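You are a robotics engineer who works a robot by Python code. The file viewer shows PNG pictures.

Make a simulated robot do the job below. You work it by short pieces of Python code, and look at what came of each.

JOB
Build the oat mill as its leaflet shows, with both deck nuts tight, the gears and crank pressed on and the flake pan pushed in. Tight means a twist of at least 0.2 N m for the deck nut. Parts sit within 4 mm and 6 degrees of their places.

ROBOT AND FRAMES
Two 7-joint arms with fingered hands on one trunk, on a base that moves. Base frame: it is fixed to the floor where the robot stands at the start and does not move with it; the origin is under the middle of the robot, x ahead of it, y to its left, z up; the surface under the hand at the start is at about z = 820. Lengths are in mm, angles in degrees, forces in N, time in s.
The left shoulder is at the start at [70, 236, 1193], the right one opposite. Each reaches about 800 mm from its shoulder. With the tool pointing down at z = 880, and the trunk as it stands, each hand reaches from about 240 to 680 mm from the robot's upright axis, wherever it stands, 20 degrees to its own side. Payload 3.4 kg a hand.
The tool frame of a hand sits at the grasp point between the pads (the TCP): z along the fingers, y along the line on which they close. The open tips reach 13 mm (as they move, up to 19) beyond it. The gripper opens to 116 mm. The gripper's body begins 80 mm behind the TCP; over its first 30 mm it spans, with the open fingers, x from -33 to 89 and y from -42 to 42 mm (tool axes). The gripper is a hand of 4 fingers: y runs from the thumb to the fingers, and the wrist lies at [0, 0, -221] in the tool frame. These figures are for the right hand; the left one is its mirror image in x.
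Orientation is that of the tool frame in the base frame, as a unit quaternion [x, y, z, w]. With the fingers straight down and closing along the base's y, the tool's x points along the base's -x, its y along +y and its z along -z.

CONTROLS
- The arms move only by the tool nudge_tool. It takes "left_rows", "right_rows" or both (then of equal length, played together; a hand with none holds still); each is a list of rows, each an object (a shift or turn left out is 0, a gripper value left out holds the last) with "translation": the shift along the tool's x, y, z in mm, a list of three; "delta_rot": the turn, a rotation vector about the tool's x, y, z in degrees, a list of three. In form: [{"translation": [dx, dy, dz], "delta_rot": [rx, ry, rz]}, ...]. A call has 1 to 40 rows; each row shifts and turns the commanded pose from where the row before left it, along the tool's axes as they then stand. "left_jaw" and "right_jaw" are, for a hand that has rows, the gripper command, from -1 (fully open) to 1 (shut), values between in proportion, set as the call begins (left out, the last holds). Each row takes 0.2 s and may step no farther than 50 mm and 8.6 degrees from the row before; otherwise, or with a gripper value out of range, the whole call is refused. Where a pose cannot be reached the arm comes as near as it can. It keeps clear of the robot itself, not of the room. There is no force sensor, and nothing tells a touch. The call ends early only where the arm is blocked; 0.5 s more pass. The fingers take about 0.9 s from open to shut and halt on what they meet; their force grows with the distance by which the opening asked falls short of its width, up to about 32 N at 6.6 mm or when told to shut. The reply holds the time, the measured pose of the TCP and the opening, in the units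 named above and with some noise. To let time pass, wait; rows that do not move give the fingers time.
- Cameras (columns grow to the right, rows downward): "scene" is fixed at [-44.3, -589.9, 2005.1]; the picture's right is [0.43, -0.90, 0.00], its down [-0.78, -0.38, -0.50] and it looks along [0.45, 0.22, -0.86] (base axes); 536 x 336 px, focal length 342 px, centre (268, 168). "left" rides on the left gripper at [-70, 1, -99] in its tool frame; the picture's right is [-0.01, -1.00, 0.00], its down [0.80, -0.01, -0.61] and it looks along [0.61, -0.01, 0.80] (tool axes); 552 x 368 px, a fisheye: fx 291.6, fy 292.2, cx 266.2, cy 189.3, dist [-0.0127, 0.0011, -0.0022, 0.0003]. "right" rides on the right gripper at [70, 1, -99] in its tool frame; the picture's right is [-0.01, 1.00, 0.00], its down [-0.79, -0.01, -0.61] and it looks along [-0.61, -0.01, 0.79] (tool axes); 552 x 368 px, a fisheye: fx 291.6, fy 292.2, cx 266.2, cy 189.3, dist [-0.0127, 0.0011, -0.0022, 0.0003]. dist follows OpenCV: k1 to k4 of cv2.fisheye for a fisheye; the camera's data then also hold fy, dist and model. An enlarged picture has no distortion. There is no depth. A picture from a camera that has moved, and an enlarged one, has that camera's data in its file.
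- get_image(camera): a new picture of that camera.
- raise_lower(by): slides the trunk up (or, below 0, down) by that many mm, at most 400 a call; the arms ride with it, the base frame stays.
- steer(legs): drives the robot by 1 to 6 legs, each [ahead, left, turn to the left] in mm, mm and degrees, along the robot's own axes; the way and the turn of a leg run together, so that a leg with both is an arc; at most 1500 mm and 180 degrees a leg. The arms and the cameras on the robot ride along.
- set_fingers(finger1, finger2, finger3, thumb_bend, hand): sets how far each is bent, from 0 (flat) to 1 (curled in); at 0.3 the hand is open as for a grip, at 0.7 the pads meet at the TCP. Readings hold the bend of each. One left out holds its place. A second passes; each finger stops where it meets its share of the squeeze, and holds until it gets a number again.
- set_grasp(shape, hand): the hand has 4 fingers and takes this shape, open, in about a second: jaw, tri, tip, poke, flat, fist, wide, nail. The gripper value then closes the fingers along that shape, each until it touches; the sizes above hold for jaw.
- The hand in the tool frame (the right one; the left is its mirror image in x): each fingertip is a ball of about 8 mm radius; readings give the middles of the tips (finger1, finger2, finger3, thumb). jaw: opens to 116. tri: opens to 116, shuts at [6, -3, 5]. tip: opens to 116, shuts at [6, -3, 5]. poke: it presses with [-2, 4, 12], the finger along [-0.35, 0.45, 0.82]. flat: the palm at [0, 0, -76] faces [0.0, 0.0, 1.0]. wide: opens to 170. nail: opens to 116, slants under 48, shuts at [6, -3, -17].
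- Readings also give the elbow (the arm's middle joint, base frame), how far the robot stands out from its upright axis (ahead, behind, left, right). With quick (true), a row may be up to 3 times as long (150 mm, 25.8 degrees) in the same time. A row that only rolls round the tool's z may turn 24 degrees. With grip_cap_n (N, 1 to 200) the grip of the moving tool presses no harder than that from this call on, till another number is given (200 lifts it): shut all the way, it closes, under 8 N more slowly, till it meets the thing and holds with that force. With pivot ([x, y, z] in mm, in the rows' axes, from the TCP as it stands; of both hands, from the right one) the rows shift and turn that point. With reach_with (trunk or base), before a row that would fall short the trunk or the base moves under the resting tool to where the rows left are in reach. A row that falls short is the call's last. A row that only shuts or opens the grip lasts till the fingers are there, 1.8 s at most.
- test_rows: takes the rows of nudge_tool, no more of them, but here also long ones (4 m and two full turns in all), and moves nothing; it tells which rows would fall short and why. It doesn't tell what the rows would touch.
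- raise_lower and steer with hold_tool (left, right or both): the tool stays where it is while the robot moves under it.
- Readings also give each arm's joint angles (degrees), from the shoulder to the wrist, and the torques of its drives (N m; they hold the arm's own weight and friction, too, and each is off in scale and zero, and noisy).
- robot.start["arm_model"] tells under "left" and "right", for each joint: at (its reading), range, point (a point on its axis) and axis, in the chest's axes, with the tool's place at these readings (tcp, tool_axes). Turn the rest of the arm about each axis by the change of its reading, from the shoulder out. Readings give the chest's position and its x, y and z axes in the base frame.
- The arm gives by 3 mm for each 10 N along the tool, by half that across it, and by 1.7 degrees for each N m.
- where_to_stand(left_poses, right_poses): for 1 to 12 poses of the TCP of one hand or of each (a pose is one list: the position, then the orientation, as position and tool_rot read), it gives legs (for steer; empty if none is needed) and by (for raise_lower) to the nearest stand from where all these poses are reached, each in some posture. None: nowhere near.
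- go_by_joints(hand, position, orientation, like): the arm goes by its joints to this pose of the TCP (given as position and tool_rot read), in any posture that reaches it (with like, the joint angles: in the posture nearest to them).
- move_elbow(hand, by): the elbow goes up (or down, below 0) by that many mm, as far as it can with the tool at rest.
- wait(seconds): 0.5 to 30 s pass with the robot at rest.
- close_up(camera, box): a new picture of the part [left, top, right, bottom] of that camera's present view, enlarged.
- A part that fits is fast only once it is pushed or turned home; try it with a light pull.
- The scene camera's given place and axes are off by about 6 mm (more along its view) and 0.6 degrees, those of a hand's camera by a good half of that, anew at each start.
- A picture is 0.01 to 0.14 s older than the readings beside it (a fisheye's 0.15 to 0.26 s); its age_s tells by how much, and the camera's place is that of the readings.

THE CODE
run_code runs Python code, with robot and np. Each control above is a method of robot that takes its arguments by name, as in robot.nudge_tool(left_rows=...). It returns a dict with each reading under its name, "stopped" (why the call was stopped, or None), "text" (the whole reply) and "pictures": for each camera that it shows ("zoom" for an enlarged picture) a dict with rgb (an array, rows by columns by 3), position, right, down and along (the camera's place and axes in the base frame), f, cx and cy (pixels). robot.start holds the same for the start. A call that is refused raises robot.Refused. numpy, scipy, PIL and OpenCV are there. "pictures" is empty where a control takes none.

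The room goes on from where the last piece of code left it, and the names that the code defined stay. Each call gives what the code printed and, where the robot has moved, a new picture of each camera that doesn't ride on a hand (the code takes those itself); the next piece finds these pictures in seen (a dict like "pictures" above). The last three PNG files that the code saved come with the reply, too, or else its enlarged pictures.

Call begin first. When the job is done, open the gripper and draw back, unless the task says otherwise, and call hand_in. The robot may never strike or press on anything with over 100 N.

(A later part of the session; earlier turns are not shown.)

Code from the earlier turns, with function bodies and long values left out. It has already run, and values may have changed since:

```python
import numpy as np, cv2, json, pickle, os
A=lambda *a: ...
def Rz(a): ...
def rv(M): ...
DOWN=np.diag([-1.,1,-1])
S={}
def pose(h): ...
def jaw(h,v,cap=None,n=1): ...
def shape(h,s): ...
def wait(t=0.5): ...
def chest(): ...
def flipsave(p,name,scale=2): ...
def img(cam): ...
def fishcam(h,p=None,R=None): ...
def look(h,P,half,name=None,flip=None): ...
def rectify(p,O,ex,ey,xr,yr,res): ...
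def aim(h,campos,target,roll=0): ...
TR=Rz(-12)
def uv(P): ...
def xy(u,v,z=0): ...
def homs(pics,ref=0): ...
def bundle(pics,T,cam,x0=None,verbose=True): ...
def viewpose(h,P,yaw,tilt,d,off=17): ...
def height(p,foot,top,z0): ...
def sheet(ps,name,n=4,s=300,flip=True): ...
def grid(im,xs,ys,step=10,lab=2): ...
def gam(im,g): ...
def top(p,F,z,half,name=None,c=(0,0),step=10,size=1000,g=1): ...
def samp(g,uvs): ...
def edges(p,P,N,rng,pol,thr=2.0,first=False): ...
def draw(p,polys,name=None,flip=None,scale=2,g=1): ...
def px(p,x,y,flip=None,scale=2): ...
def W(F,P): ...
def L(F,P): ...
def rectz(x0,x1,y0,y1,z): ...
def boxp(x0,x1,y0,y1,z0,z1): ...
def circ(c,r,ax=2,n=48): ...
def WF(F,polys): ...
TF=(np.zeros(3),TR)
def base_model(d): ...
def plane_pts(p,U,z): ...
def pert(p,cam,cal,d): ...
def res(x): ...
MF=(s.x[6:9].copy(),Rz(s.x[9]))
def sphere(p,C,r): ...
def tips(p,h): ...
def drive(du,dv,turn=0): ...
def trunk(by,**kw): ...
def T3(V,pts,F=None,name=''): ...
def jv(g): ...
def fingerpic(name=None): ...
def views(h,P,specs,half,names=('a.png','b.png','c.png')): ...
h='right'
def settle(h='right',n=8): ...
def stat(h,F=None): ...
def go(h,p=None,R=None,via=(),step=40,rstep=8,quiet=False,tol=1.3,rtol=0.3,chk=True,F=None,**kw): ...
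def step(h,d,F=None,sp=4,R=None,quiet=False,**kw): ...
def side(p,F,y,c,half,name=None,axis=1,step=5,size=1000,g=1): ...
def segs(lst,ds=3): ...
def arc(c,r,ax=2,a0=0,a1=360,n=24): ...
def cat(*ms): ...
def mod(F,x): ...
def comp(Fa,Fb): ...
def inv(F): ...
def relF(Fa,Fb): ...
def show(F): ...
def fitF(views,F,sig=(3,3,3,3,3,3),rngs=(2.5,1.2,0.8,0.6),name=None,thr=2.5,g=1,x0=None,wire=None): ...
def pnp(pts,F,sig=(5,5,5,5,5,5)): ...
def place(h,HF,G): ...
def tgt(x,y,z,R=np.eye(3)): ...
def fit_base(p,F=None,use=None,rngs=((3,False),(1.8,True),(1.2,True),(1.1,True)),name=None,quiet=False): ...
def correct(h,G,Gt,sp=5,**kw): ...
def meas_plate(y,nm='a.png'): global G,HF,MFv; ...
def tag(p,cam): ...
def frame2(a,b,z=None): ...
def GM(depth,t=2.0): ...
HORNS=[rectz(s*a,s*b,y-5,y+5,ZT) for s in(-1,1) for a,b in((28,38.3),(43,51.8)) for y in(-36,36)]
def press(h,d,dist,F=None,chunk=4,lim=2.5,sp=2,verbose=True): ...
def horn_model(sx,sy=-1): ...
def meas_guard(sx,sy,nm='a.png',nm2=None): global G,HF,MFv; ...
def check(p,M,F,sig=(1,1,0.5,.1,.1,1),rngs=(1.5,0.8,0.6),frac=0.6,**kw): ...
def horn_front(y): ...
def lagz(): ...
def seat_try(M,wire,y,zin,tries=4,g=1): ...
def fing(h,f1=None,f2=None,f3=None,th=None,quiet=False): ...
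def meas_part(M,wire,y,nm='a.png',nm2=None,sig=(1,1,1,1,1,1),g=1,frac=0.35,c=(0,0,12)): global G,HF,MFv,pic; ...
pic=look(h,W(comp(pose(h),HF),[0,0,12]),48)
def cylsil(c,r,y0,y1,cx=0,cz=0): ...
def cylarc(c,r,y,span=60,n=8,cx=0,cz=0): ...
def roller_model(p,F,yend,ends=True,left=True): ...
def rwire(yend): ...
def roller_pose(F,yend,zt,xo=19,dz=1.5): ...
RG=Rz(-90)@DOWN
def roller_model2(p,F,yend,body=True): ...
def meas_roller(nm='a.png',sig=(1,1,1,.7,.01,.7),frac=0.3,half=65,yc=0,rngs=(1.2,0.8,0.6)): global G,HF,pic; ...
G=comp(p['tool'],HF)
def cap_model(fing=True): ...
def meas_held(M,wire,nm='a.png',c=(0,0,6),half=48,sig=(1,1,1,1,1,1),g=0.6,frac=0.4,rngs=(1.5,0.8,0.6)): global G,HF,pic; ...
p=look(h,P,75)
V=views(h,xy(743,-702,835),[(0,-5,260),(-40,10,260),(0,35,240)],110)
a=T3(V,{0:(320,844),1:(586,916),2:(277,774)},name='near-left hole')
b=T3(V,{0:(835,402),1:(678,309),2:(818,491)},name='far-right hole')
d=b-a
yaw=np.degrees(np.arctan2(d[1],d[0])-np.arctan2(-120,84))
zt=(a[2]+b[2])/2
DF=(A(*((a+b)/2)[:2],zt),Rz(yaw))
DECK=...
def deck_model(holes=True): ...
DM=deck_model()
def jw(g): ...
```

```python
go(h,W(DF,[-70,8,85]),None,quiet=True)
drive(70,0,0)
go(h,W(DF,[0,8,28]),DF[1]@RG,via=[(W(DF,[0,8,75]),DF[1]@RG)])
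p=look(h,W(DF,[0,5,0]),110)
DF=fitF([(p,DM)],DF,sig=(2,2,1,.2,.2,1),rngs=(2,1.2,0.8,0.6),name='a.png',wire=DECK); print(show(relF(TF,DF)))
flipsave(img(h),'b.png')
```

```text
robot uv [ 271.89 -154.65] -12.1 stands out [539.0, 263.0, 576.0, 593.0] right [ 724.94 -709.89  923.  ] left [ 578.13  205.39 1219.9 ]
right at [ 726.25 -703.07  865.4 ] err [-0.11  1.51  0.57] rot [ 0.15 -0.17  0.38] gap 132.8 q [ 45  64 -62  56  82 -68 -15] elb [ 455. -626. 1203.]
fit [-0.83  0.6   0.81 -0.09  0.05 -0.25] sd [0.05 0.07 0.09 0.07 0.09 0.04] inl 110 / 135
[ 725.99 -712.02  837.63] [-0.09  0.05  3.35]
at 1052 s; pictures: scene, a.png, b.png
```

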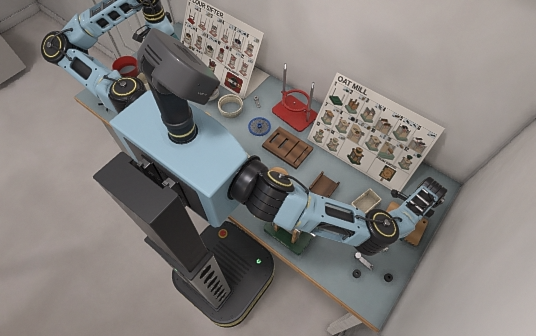

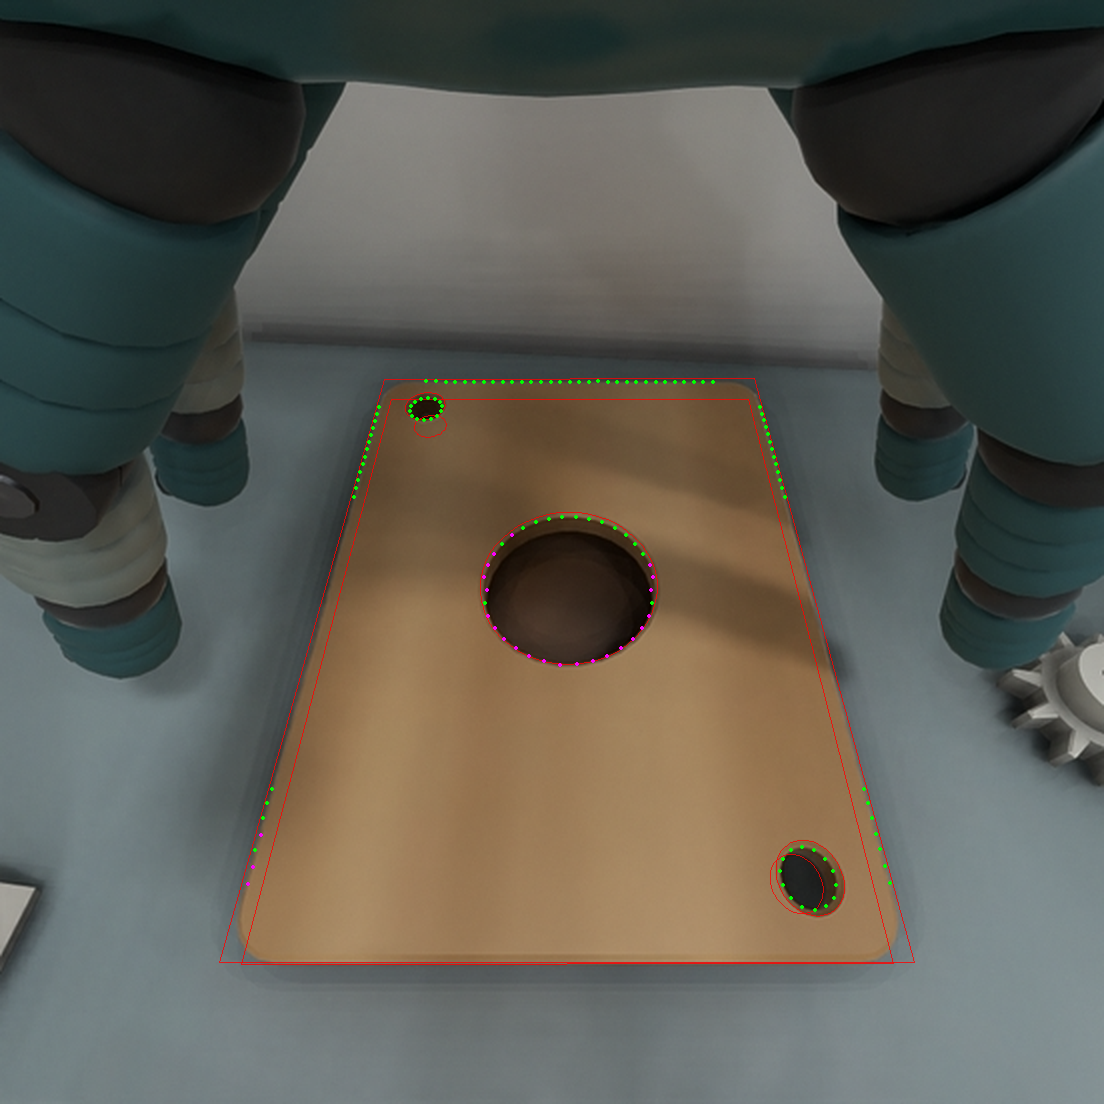

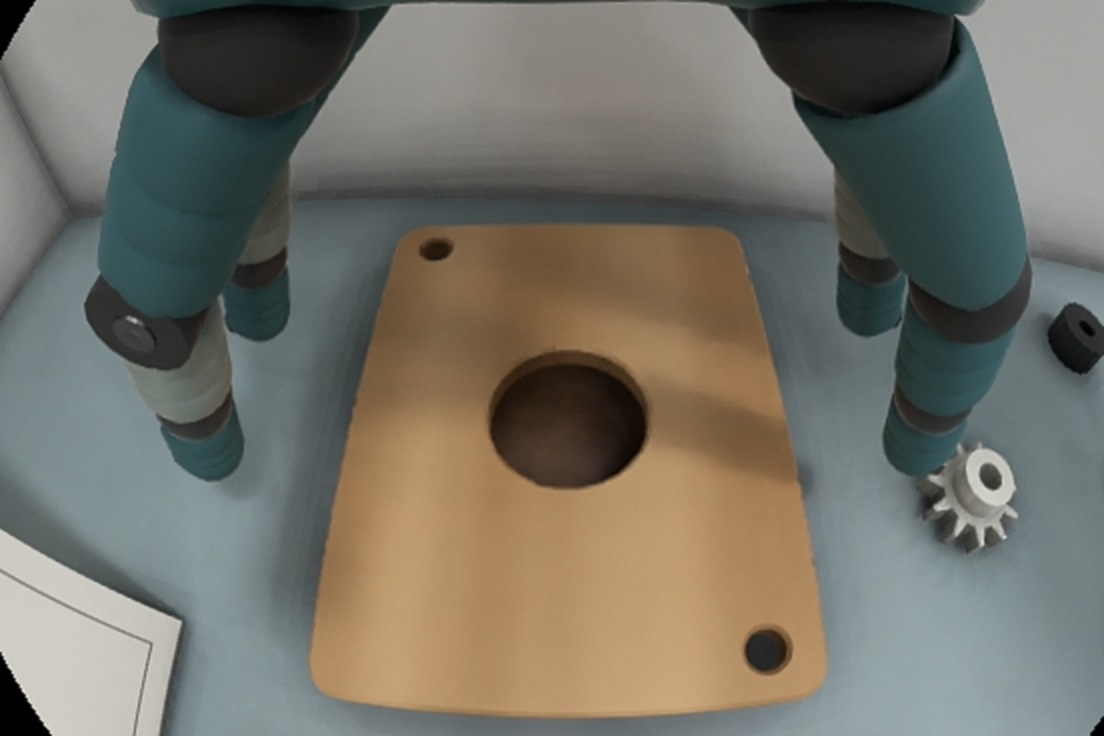

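```python
go(h,W(DF,[0,8,-1.2]),DF[1]@RG,step=8,tol=0.8)
p=look(h,W(DF,[0,5,0]),110)
DF=check(p,DM,DF,sig=(1,1,1,.2,.2,1),name='a.png',wire=DECK); HF=relF(p['tool'],DF); print(show(HF))
if abs(HF[0][1])>1 or abs(HF[0][2]+1)>1: step(h,[HF[0][1],0,-1-HF[0][2]],DF,sp=1)
jaw(h,jw(102)); wait(0.5)
HF=relF(pose(h),DF)
def meas_deck(nm='a.png',**kw):
    global G,HF,pic
    pic=look(h,W(comp(pose(h),HF),[0,5,0]),110)
    G=check(pic,DM,comp(pic['tool'],HF),sig=(1,1,1,1,1,1),name=nm,wire=DECK,frac=0.4,**kw); HF=relF(pic['tool'],G)
    print('t',S['clock'],'in tool',HF[0],rv(RG.T@HF[1].T),'gap',S['right_finger_gap'])
meas_deck(); step(h,[0,0,7],sp=2); meas_deck(); wait(4); meas_deck('b.png'); print(S['right_fingertips'],show(relF(DF,G)))
```

```text
right at [ 726.09 -704.74  834.5 ] err [ 0.57 -0.7  -1.92] rot [ 0.15 -0.15 -0.11] gap 132.8 q [ 44  59 -62  50  81 -66 -17] elb [ 465. -611. 1186.]
fit [-0.45 -0.7  -1.23  0.   -0.07  0.1 ] sd [0.06 0.07 0.06 0.05 0.08 0.04] inl 115 / 135
[-9.09 -1.25 -1.24] [127.18 127.15   0.46]
right at [-1.09  9.06  0.11] err [-0.31  0.37 -0.16] rot [ 0.17 -0.13 -0.11] gap 132.8
right gap 110.0 tips [[19.0, 60.1, 5.3], [-19.3, 60.4, 6.7], [-18.9, -62.0, 5.9], [18.3, -61.5, 4.4]]
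fit [ 0.13 -1.23  0.16 -0.08  0.1   0.36] sd [0.06 0.08 0.07 0.06 0.09 0.04] inl 108 / 135
t 1057.7 in tool [-9.59 -0.19  0.78] [-0.01 -0.09  0.4 ] gap 110.1
right at [ 725.14 -705.55  841.5 ] err [ 0.87 -1.44 -2.16] rot [ 0.25 -0.02  0.05] gap 110.1
fit [-0.03 -0.06 -0.35  0.64 -0.01 -0.06] sd [0.06 0.09 0.07 0.06 0.1  0.05] inl 105 / 135
t 1059.3 in tool [-9.65 -0.22  1.13] [-0.01 -0.73  0.35] gap 110.1
fit [-0.1   0.02  0.01 -0.08 -0.05  0.04] sd [0.06 0.09 0.07 0.06 0.09 0.05] inl 103 / 135
t 1063.3 in tool [-9.63 -0.32  1.12] [ 0.05 -0.65  0.39] gap 110.1
[[19.0, 60.1, 5.3], [-19.3, 60.4, 6.7], [-19.4, -61.7, 5.7], [18.3, -61.5, 4.4]] [-0.5  -2.27  4.34] [ 0.78 -0.04  0.35]
at 1063 s; pictures: scene, a.png, b.png
```

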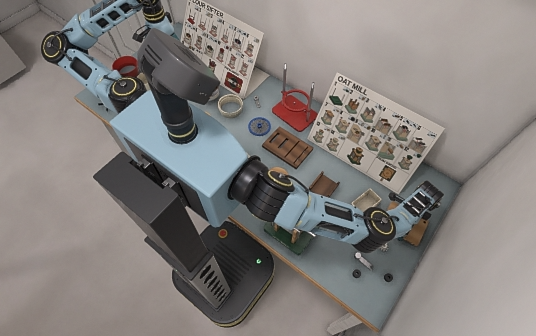

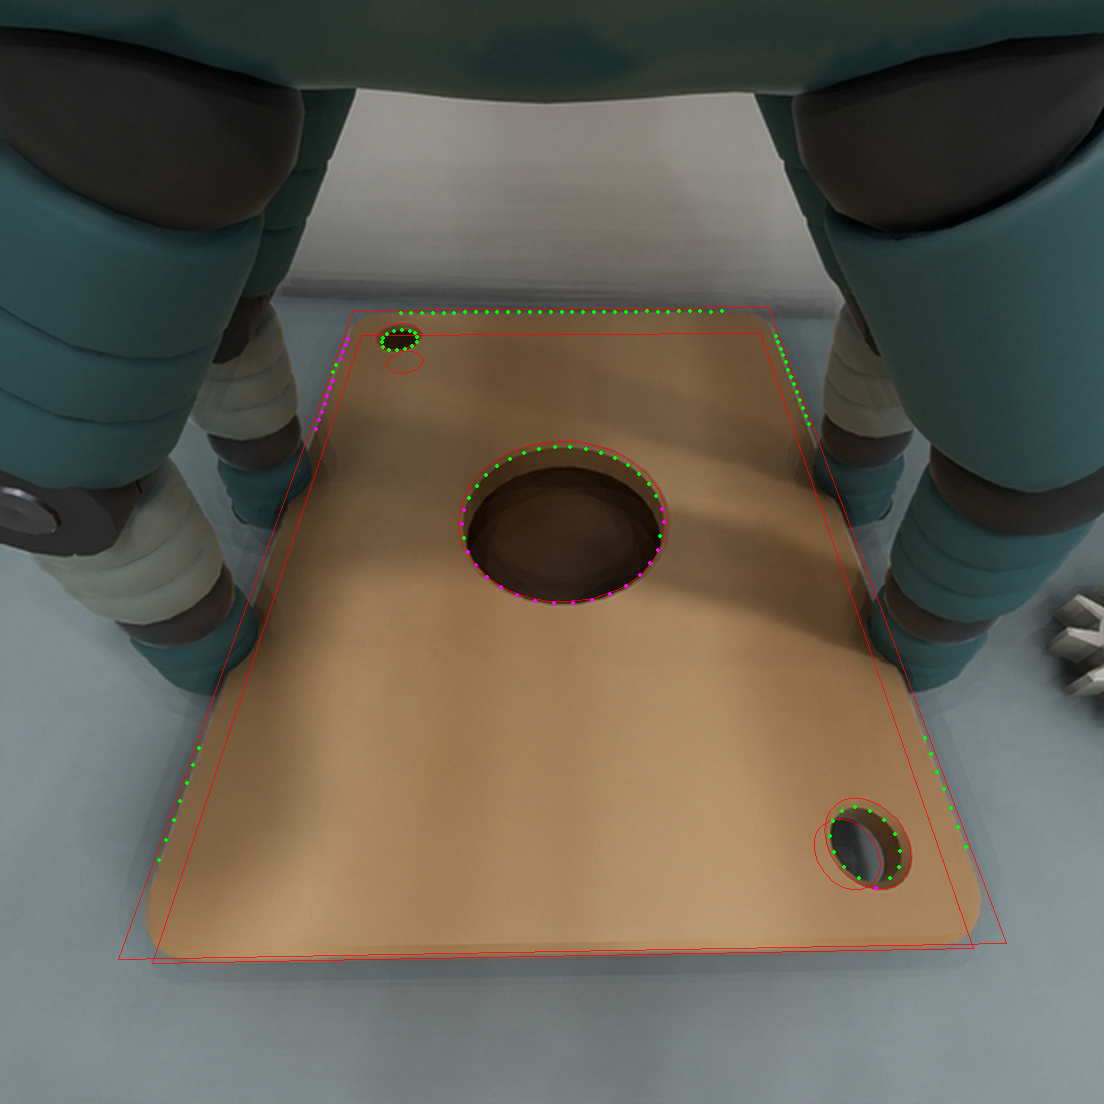

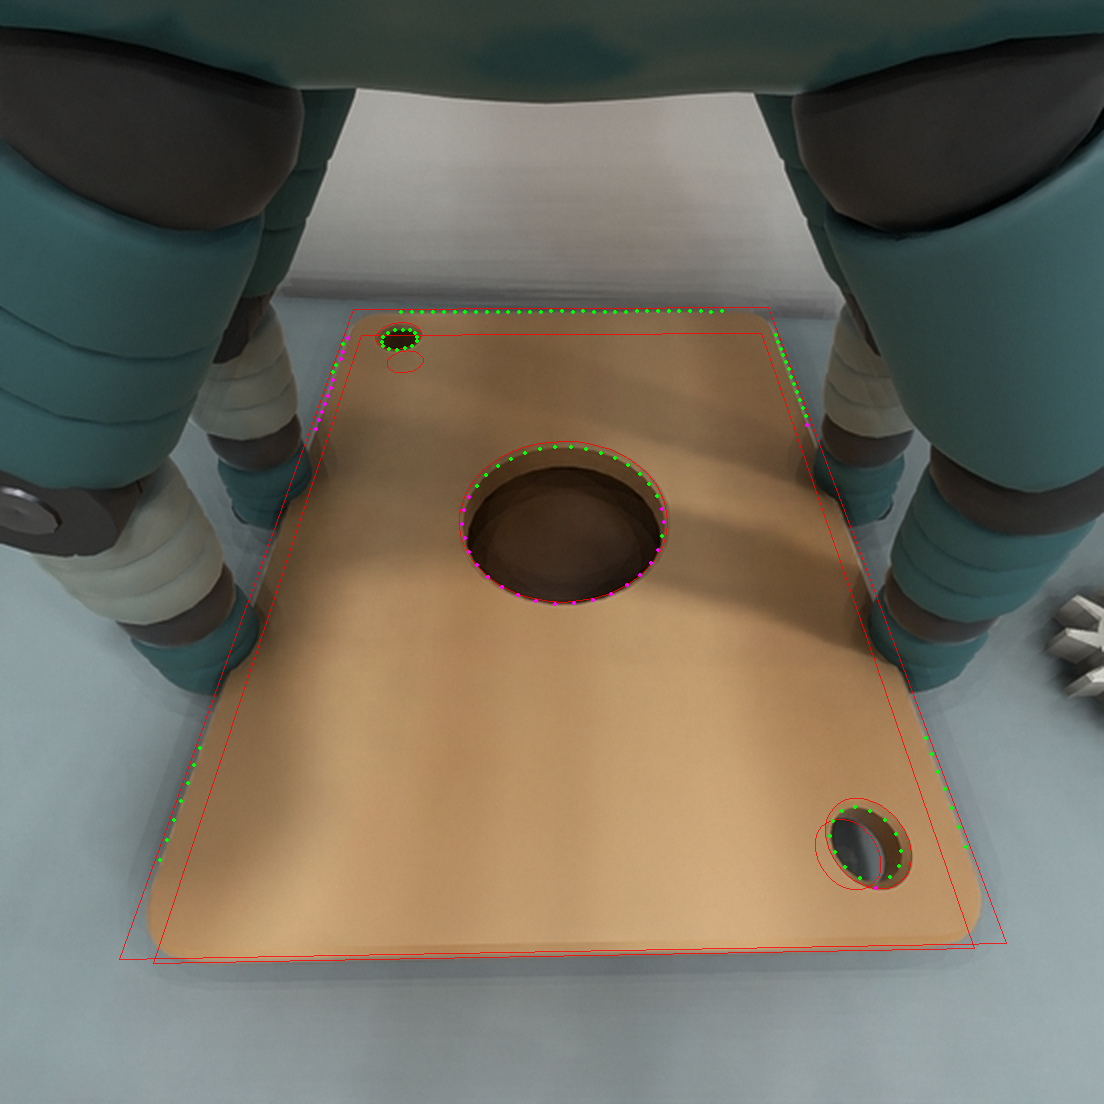

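```python
step(h,[0,0,25],sp=6,quiet=True)
go(h,xy(680,-660,1045),MF[1]@RG,via=[(xy(715,-700,920),None)],step=25)
meas_deck()
drive(-170,0,0)
pp,R=place(h,HF,tgt(0,0,190)); pp2,_=place(h,HF,tgt(0,0,165))
go(h,pp2,R,via=[(pp,R)],step=25,F=MF)
meas_deck(); print(show(relF(MF,G)))
RODS=[circ((x,y,136),3) for x,y in((42,-60),(-42,60))]+[np.array([[x,y,0],[x,y,136.]]) for x,y in((42,-60),(-42,60))]
draw(pic,(WF(G,DECK),WF(MF,RODS),WF(MF,HORNS)),'b.png')
look('scene',W(MF,[0,0,130]),120,'c.png');
```

```text
right at [ 681.84 -659.14 1044.6 ] err [ 1.84  0.86 -0.4 ] rot [-0.14  0.18 -0.15] gap 110.3 q [ 48  88 -52  96  88 -86   6] elb [ 377. -665. 1289.]
fit [-0.28 -0.11 -0.45 -0.05 -0.    0.02] sd [0.06 0.08 0.07 0.06 0.1  0.05] inl 101 / 135
t 1069.3 in tool [-9.74 -0.59  1.57] [ 0.05 -0.59  0.41] gap 110.3
robot uv [ 101.39 -155.72] -12.0 stands out [479.0, 263.0, 576.0, 572.0] right [ 512.45 -654.87 1045.6 ] left [ 403.43  209.15 1220.2 ]
right at [  0.38   8.99 165.61] err [-0.29 -0.76 -0.86] rot [ 0.17 -0.05 -0.48] gap 110.2 q [ 49  66 -57 129  74 -96  58] elb [ 283. -629. 1218.]
fit [ 0.03  0.05 -0.13  0.34 -0.09  0.01] sd [0.06 0.08 0.07 0.06 0.1  0.05] inl 103 / 135
t 1077.2 in tool [-9.69 -0.56  1.7 ] [ 0.14 -0.94  0.42] gap 110.2
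[  0.54   0.01 164.64] [ 0.47  0.04 -0.4 ]
at 1077 s; pictures: scene, a.png, b.png, c.png
```

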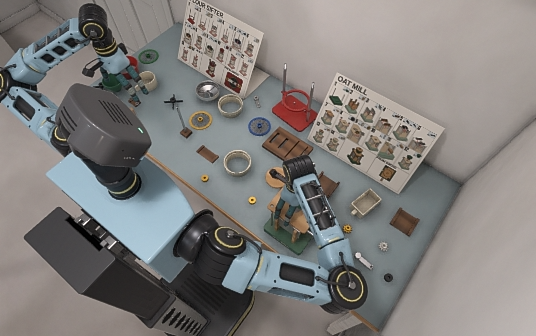

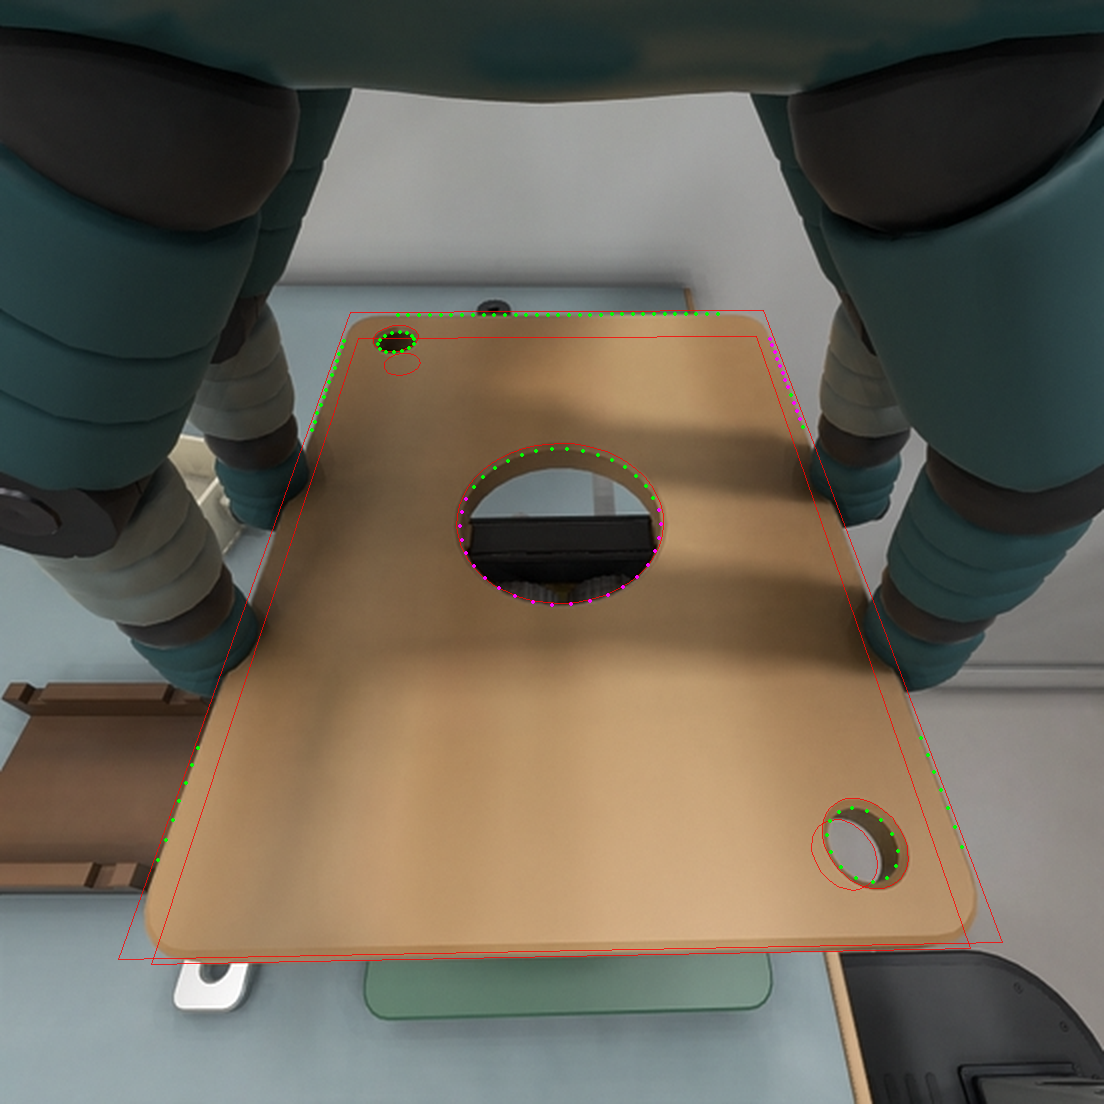

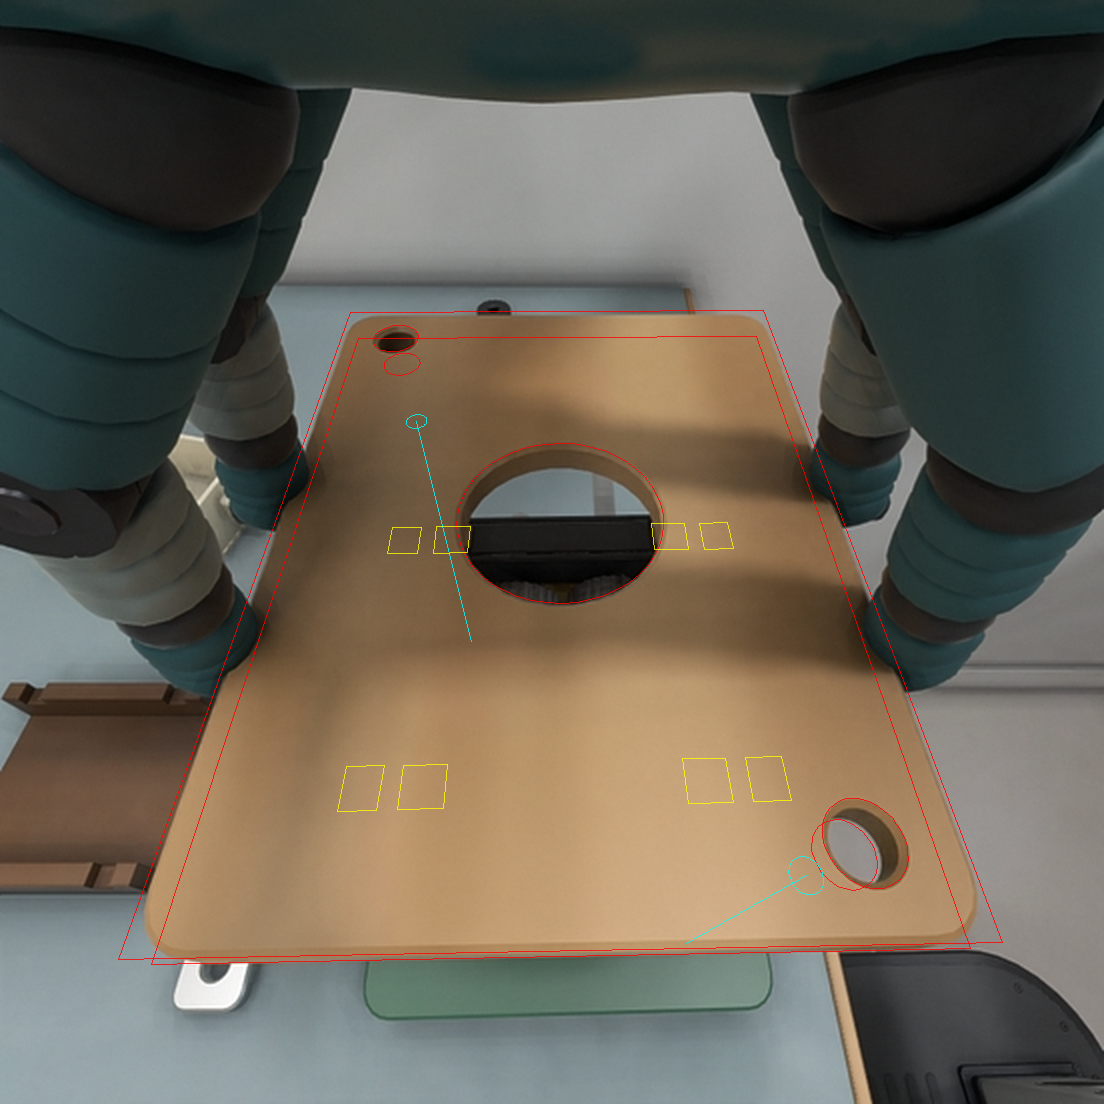

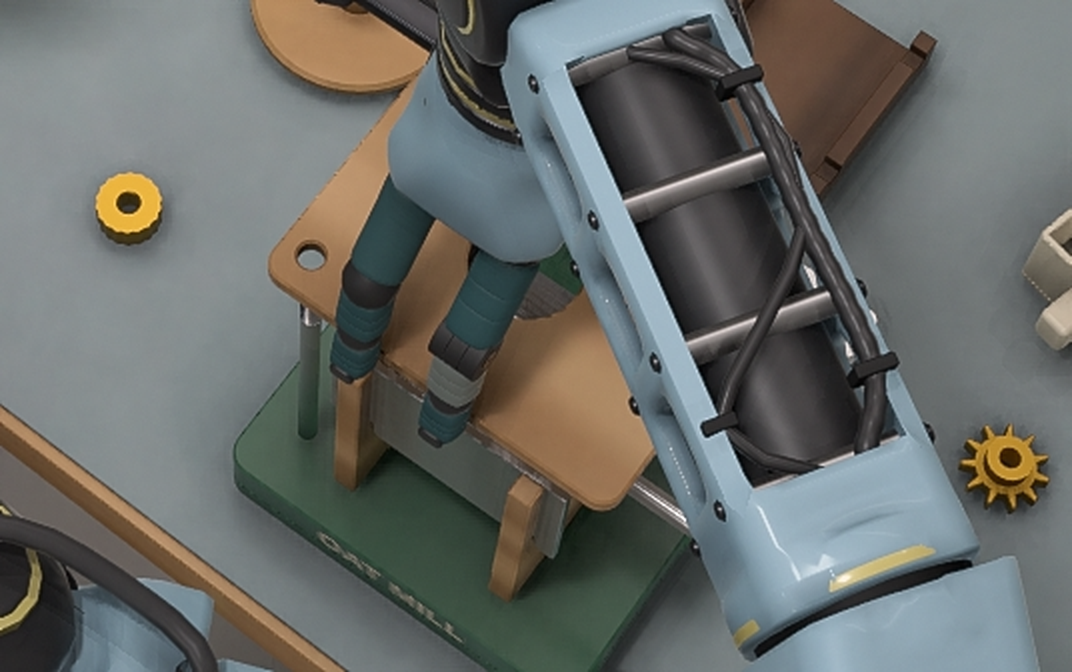

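```python
correct(h,G,tgt(0,0,147),sp=6)
meas_deck(); print(show(relF(MF,G)))
p=look(h,W(MF,[-42,60,140]),18); G=comp(p['tool'],HF); draw(p,(WF(G,DECK),WF(MF,RODS)),'b.png')
p2=look(h,W(MF,[0,80,0]),90); 
BASEW=[rectz(-70,70,-80,80,0)]
draw(p2,WF(MF,BASEW),'c.png');
```

```text
fit [-0.05  0.1  -0.05 -0.01 -0.08 -0.11] sd [0.06 0.09 0.07 0.06 0.1  0.05] inl 105 / 135
t 1078.7 in tool [-9.59 -0.61  1.75] [ 0.21 -0.93  0.31] gap 110.2
[  0.23   0.44 146.7 ] [-0.13  0.12  0.01]
at 1079 s; pictures: scene, a.png, b.png, c.png
```

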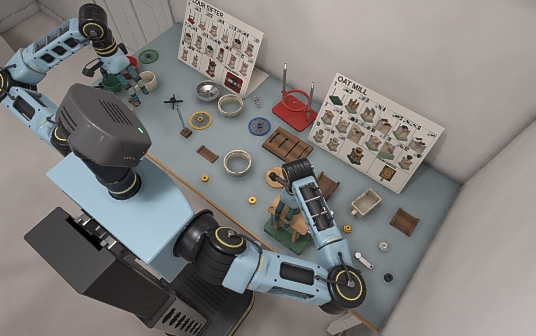

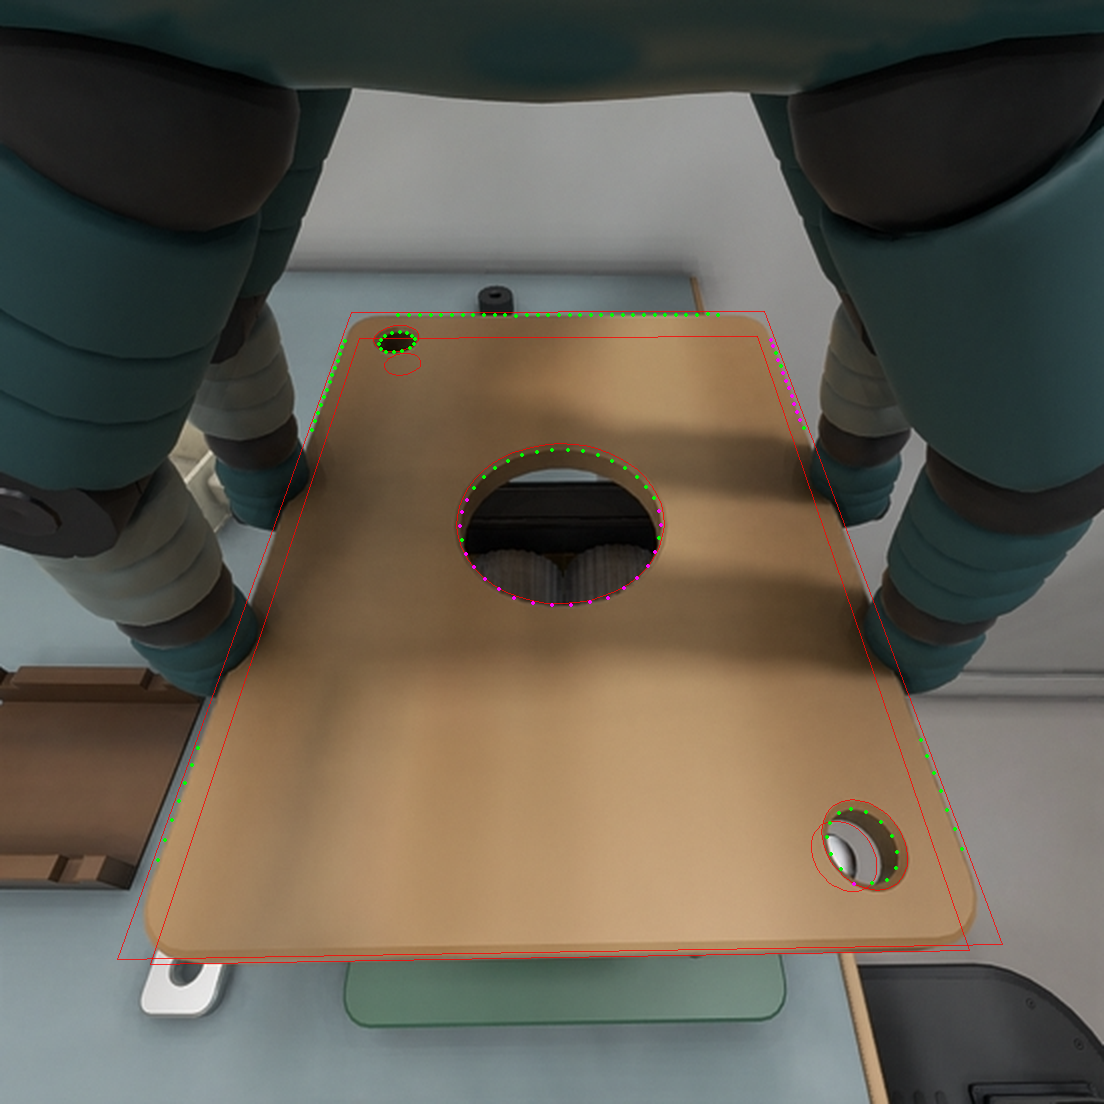

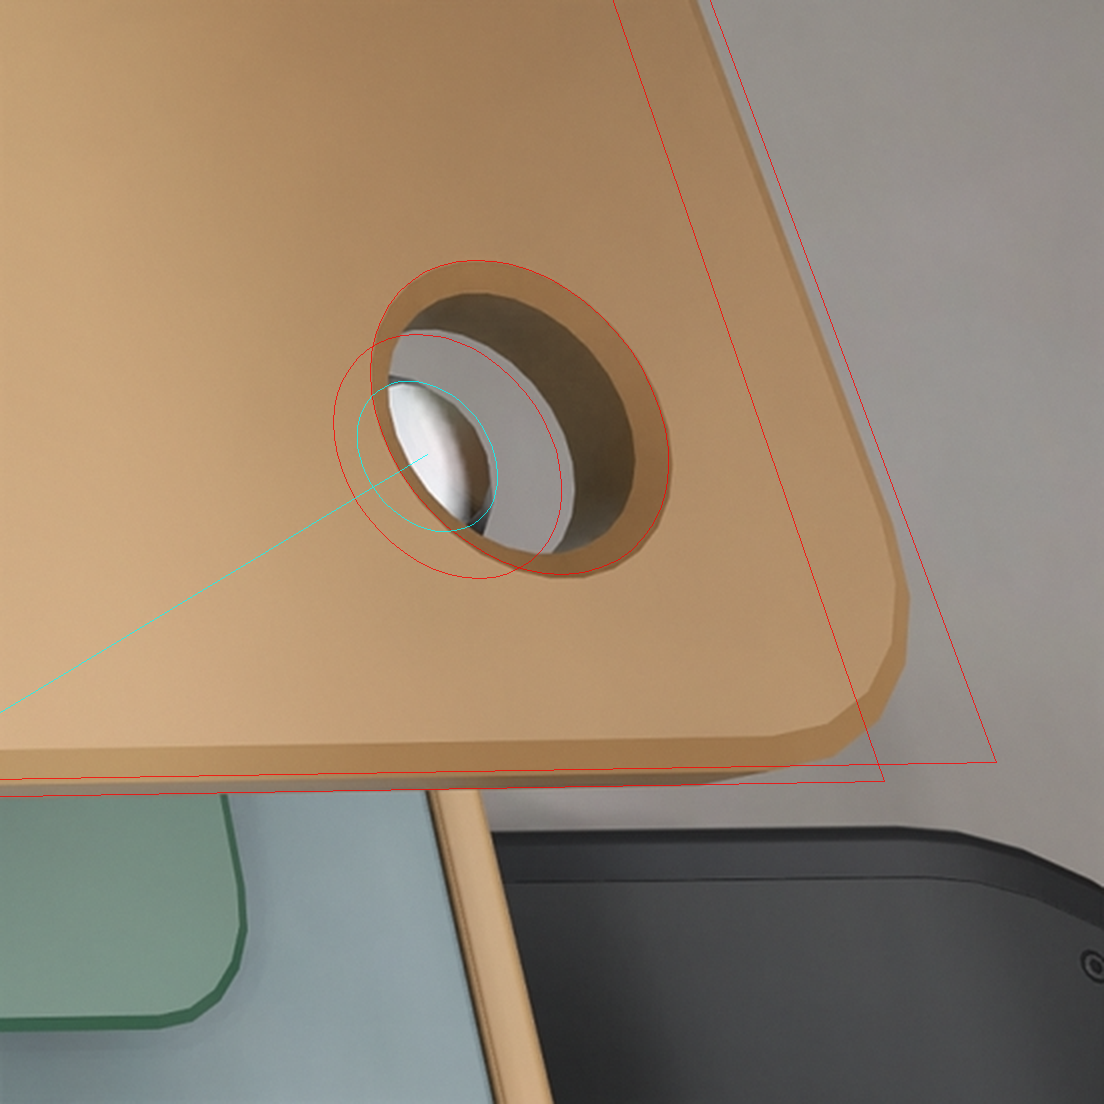

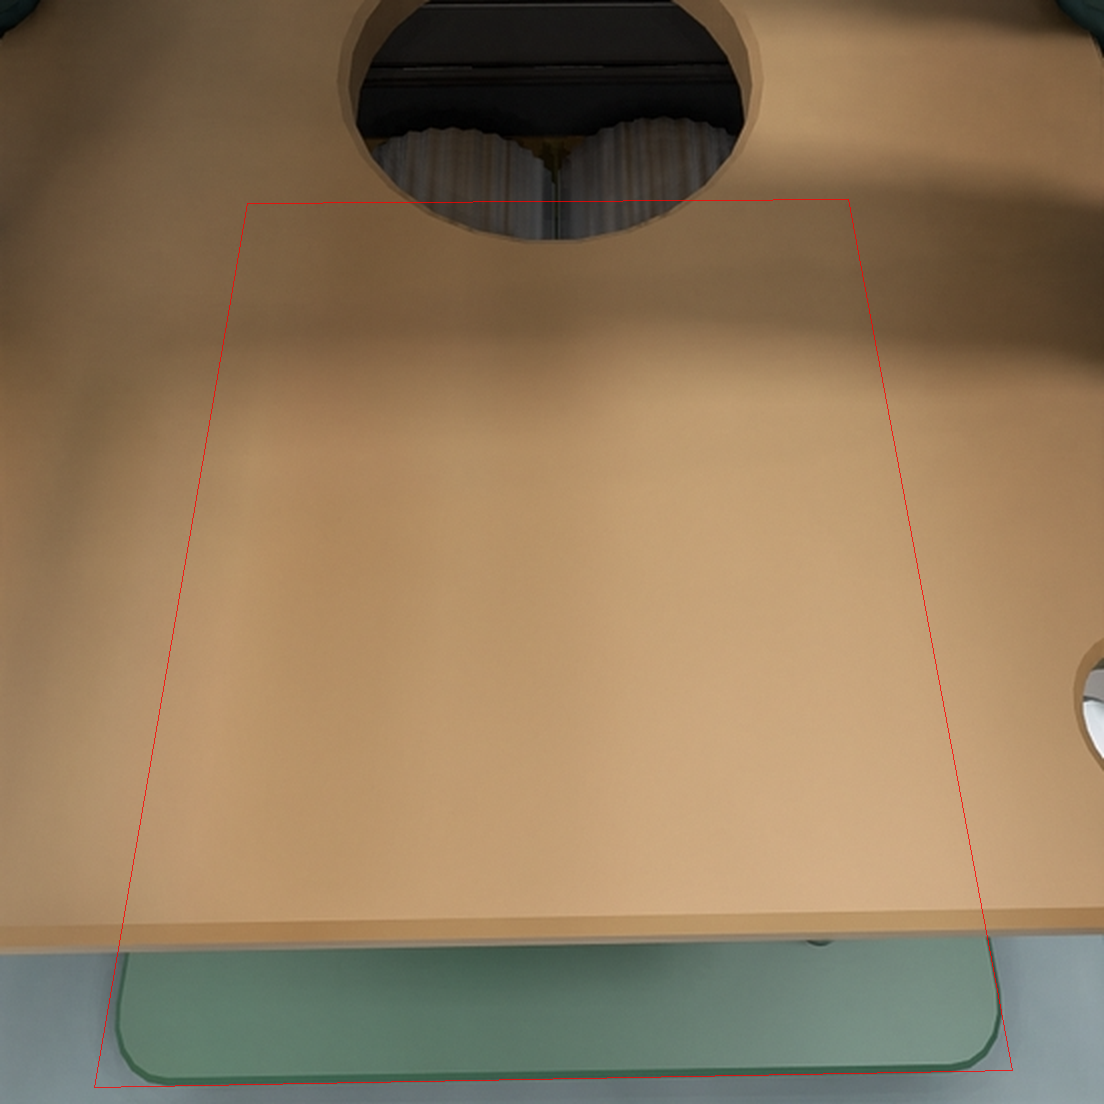

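```python
press(h,[0,0,-1],10,chunk=2,lim=2.2,sp=1)
meas_deck(rngs=(2.5,1.5,0.8,0.6)); print(show(relF(MF,G)))
```

```text
pressed 10 lags [-0.4, -1.1, 0.8, -2.2, -0.4]
right at [ -0.5    8.3  137.81] err [-0.56 -1.45 -0.95] rot [-0.19  0.27 -0.31] gap 110.2
fit [ 0.01  0.04 -0.06  0.04  0.07 -0.04] sd [0.06 0.09 0.07 0.06 0.1  0.05] inl 99 / 135
t 1082.8 in tool [-9.55 -0.61  1.81] [ 0.14 -0.96  0.27] gap 110.2
[ -0.92  -0.39 136.14] [-0.21  0.16  0.03]
at 1083 s; pictures: scene, a.png
```

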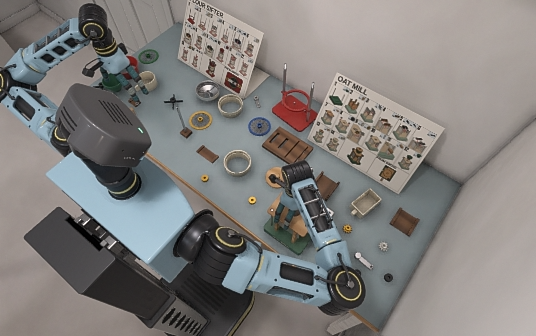

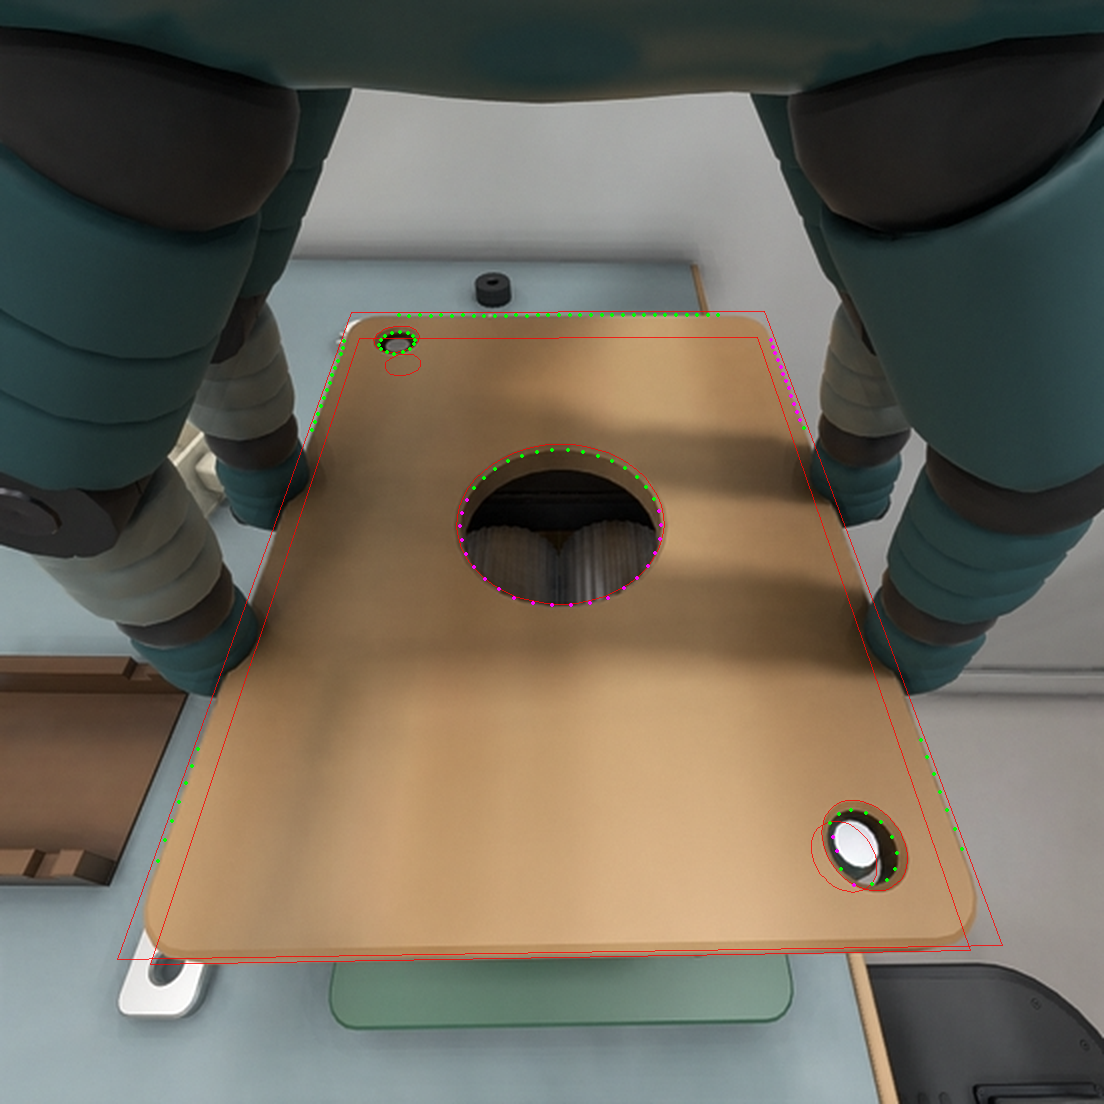

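```python
step(h,[0.4,0,0],MF,sp=1,quiet=True)
press(h,[0,0,-1],20,chunk=3,lim=2.2,sp=1.5)
meas_deck(rngs=(2.5,1.5,0.8,0.6)); print(show(relF(MF,G)))
if L(MF,G[0])[2]<119.5:
    jaw(h,jw(130)); wait(0.5)
    step(h,[0,0,50],MF,sp=10)
    p=look(h,W(MF,[0,5,118]),110)
    G=fitF([(p,deck_model(False))],tgt(0,0,118),sig=(1,1,1,1,1,1),rngs=(2,1.2,0.8,0.6),name='b.png',wire=DECK); print(show(relF(MF,G)))
```

```text
pressed 20 lags [-1.0, 0.5, -0.4, 0.8, 1.2, -1.4, 1.7]
right at [  0.45   9.62 119.61] err [-0.01 -0.13  0.85] rot [-0.12  0.36 -0.31] gap 110.2
fit [ 0.01 -1.05 -0.27  0.35 -0.15  0.14] sd [0.07 0.09 0.07 0.06 0.1  0.05] inl 102 / 135
t 1088.6 in tool [-10.59  -0.59   2.1 ] [ 0.29 -1.31  0.41] gap 110.2
[ -0.44  -1.08 117.24] [0.17 0.02 0.01]
right gap 128.0 tips [[18.2, 72.4, 1.1], [-18.4, 72.5, 0.6], [-18.3, -72.4, 1.4], [18.7, -73.5, 1.3]]
right at [  0.21  11.3  168.21] err [-0.25  1.56 -0.55] rot [-0.19  0.27 -0.31] gap 127.9
fit [ 0.07  0.03 -0.15 -0.14  0.01  0.07] sd [0.07 0.13 0.11 0.09 0.15 0.05] inl 83 / 107
[  0.07   0.03 117.85] [-0.14  0.01  0.07]
at 1092 s; pictures: scene, a.png, b.png
```

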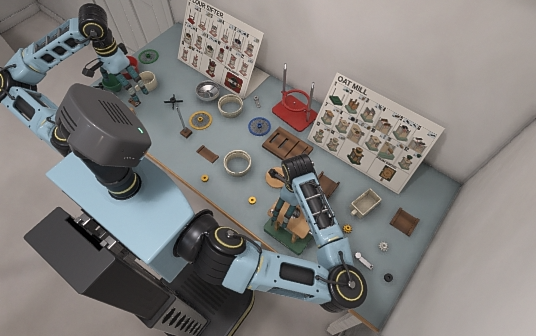

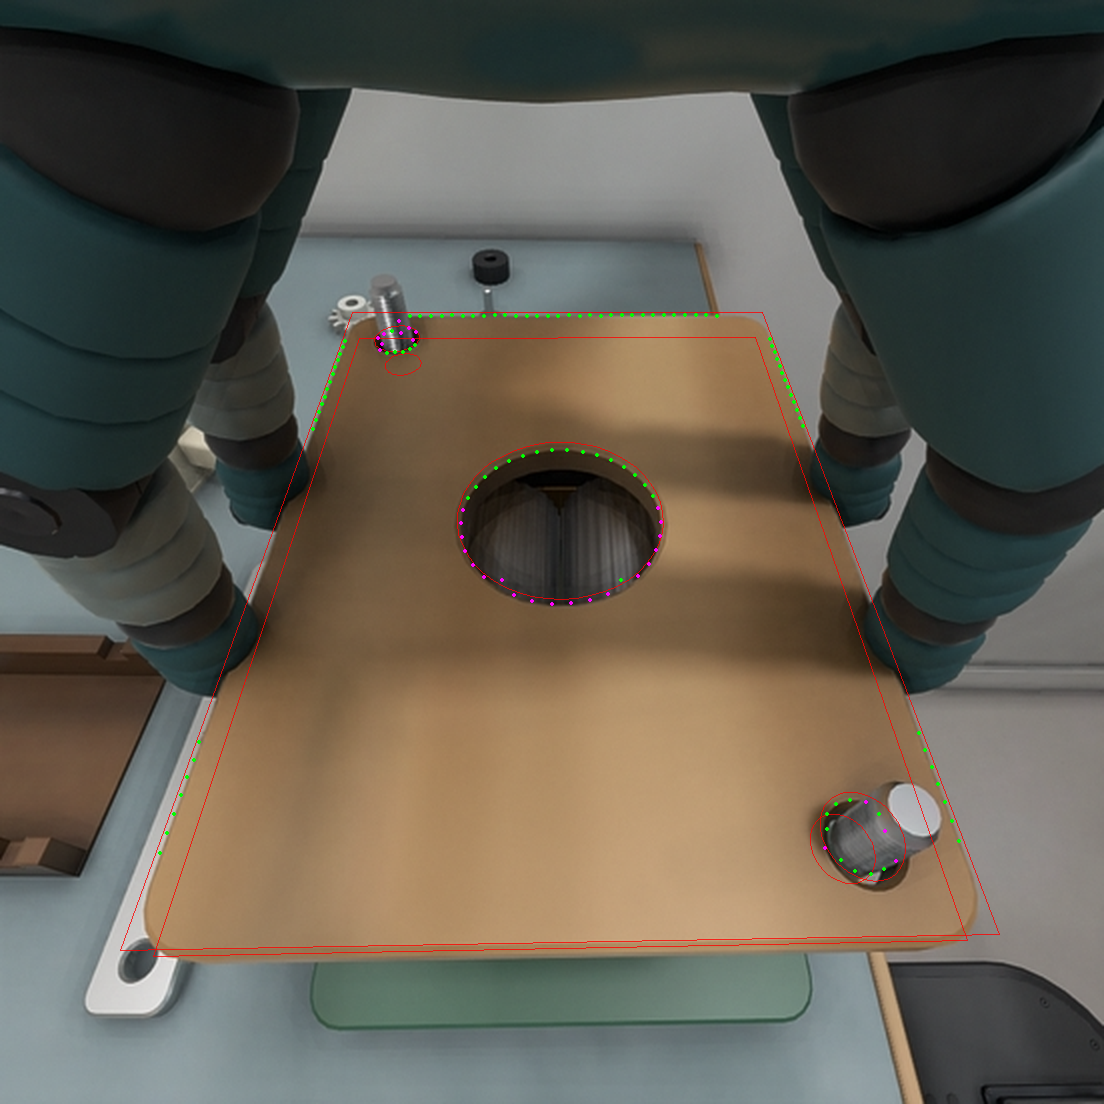

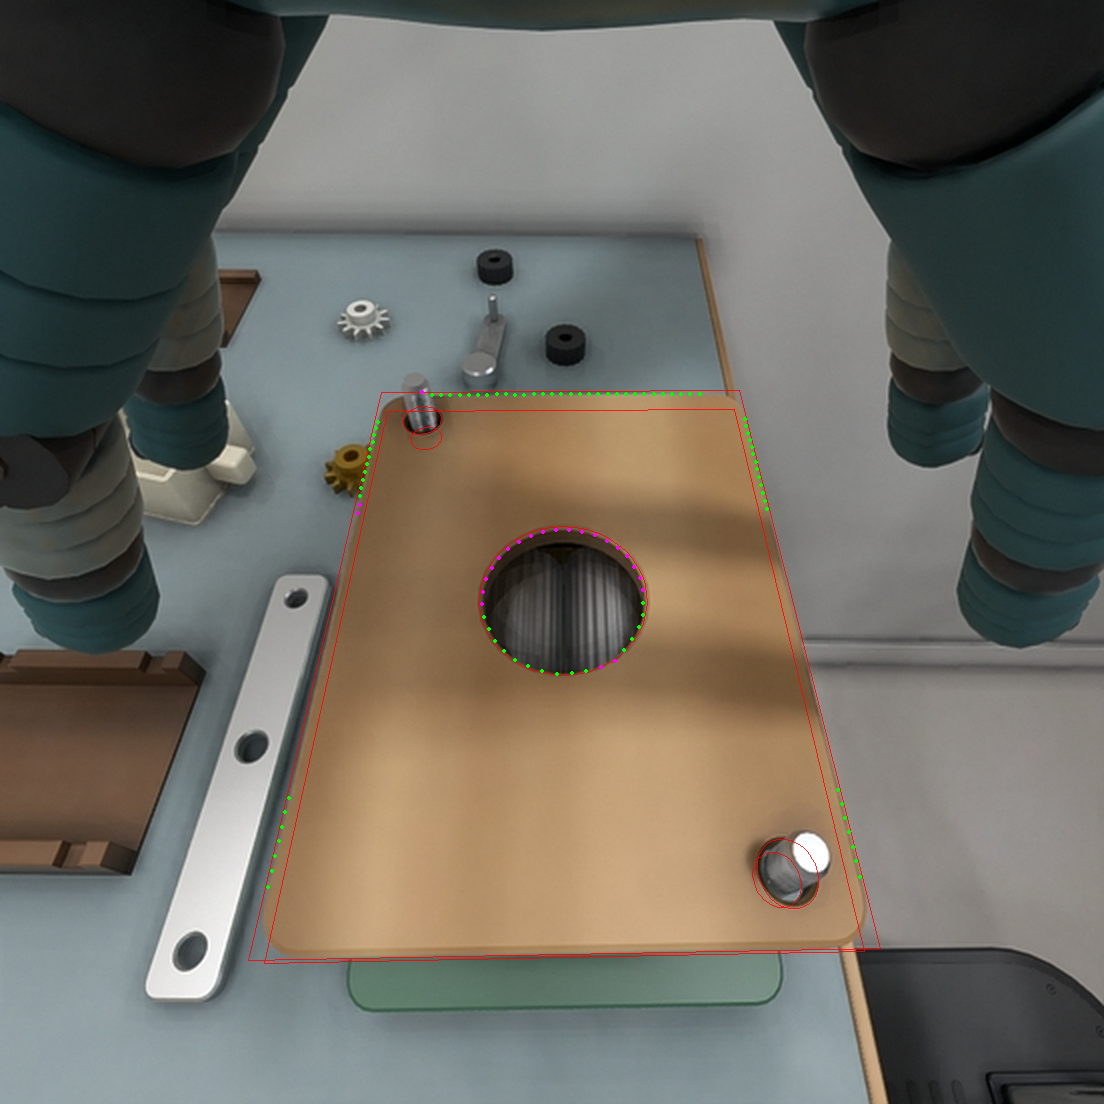

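```python
shape(h,'jaw')
go(h,xy(480,-600,1040),None,quiet=True)
V=views(h,xy(468,-668,830),[(-90,-8,150),(-45,-8,150),(0,0,150)],30)
```

```text
right at [ 467.61 -690.16  868.4 ] err [-0.39  0.47 -0.16] rot [-0.17  0.02  0.29] gap 115.5 q [ 31  83 -63  77 100 -59 -12] elb [ 217. -657. 1250.]
right at [ 484.25 -684.27  868.5 ] err [ 0.25 -0.27 -0.06] rot [-0.04 -0.02  0.12] gap 115.5 q [ 38  76 -65  71  92 -69 -54] elb [ 241. -646. 1231.]
right at [ 486.44 -667.65  870.5 ] err [ 1.4   0.35 -0.84] rot [ 0.1  -0.13  0.18] gap 115.5 q [ 35  82 -65  85  85 -60 -87] elb [ 220. -656. 1245.]
at 1109 s; pictures: scene, a.png, b.png, c.png
```

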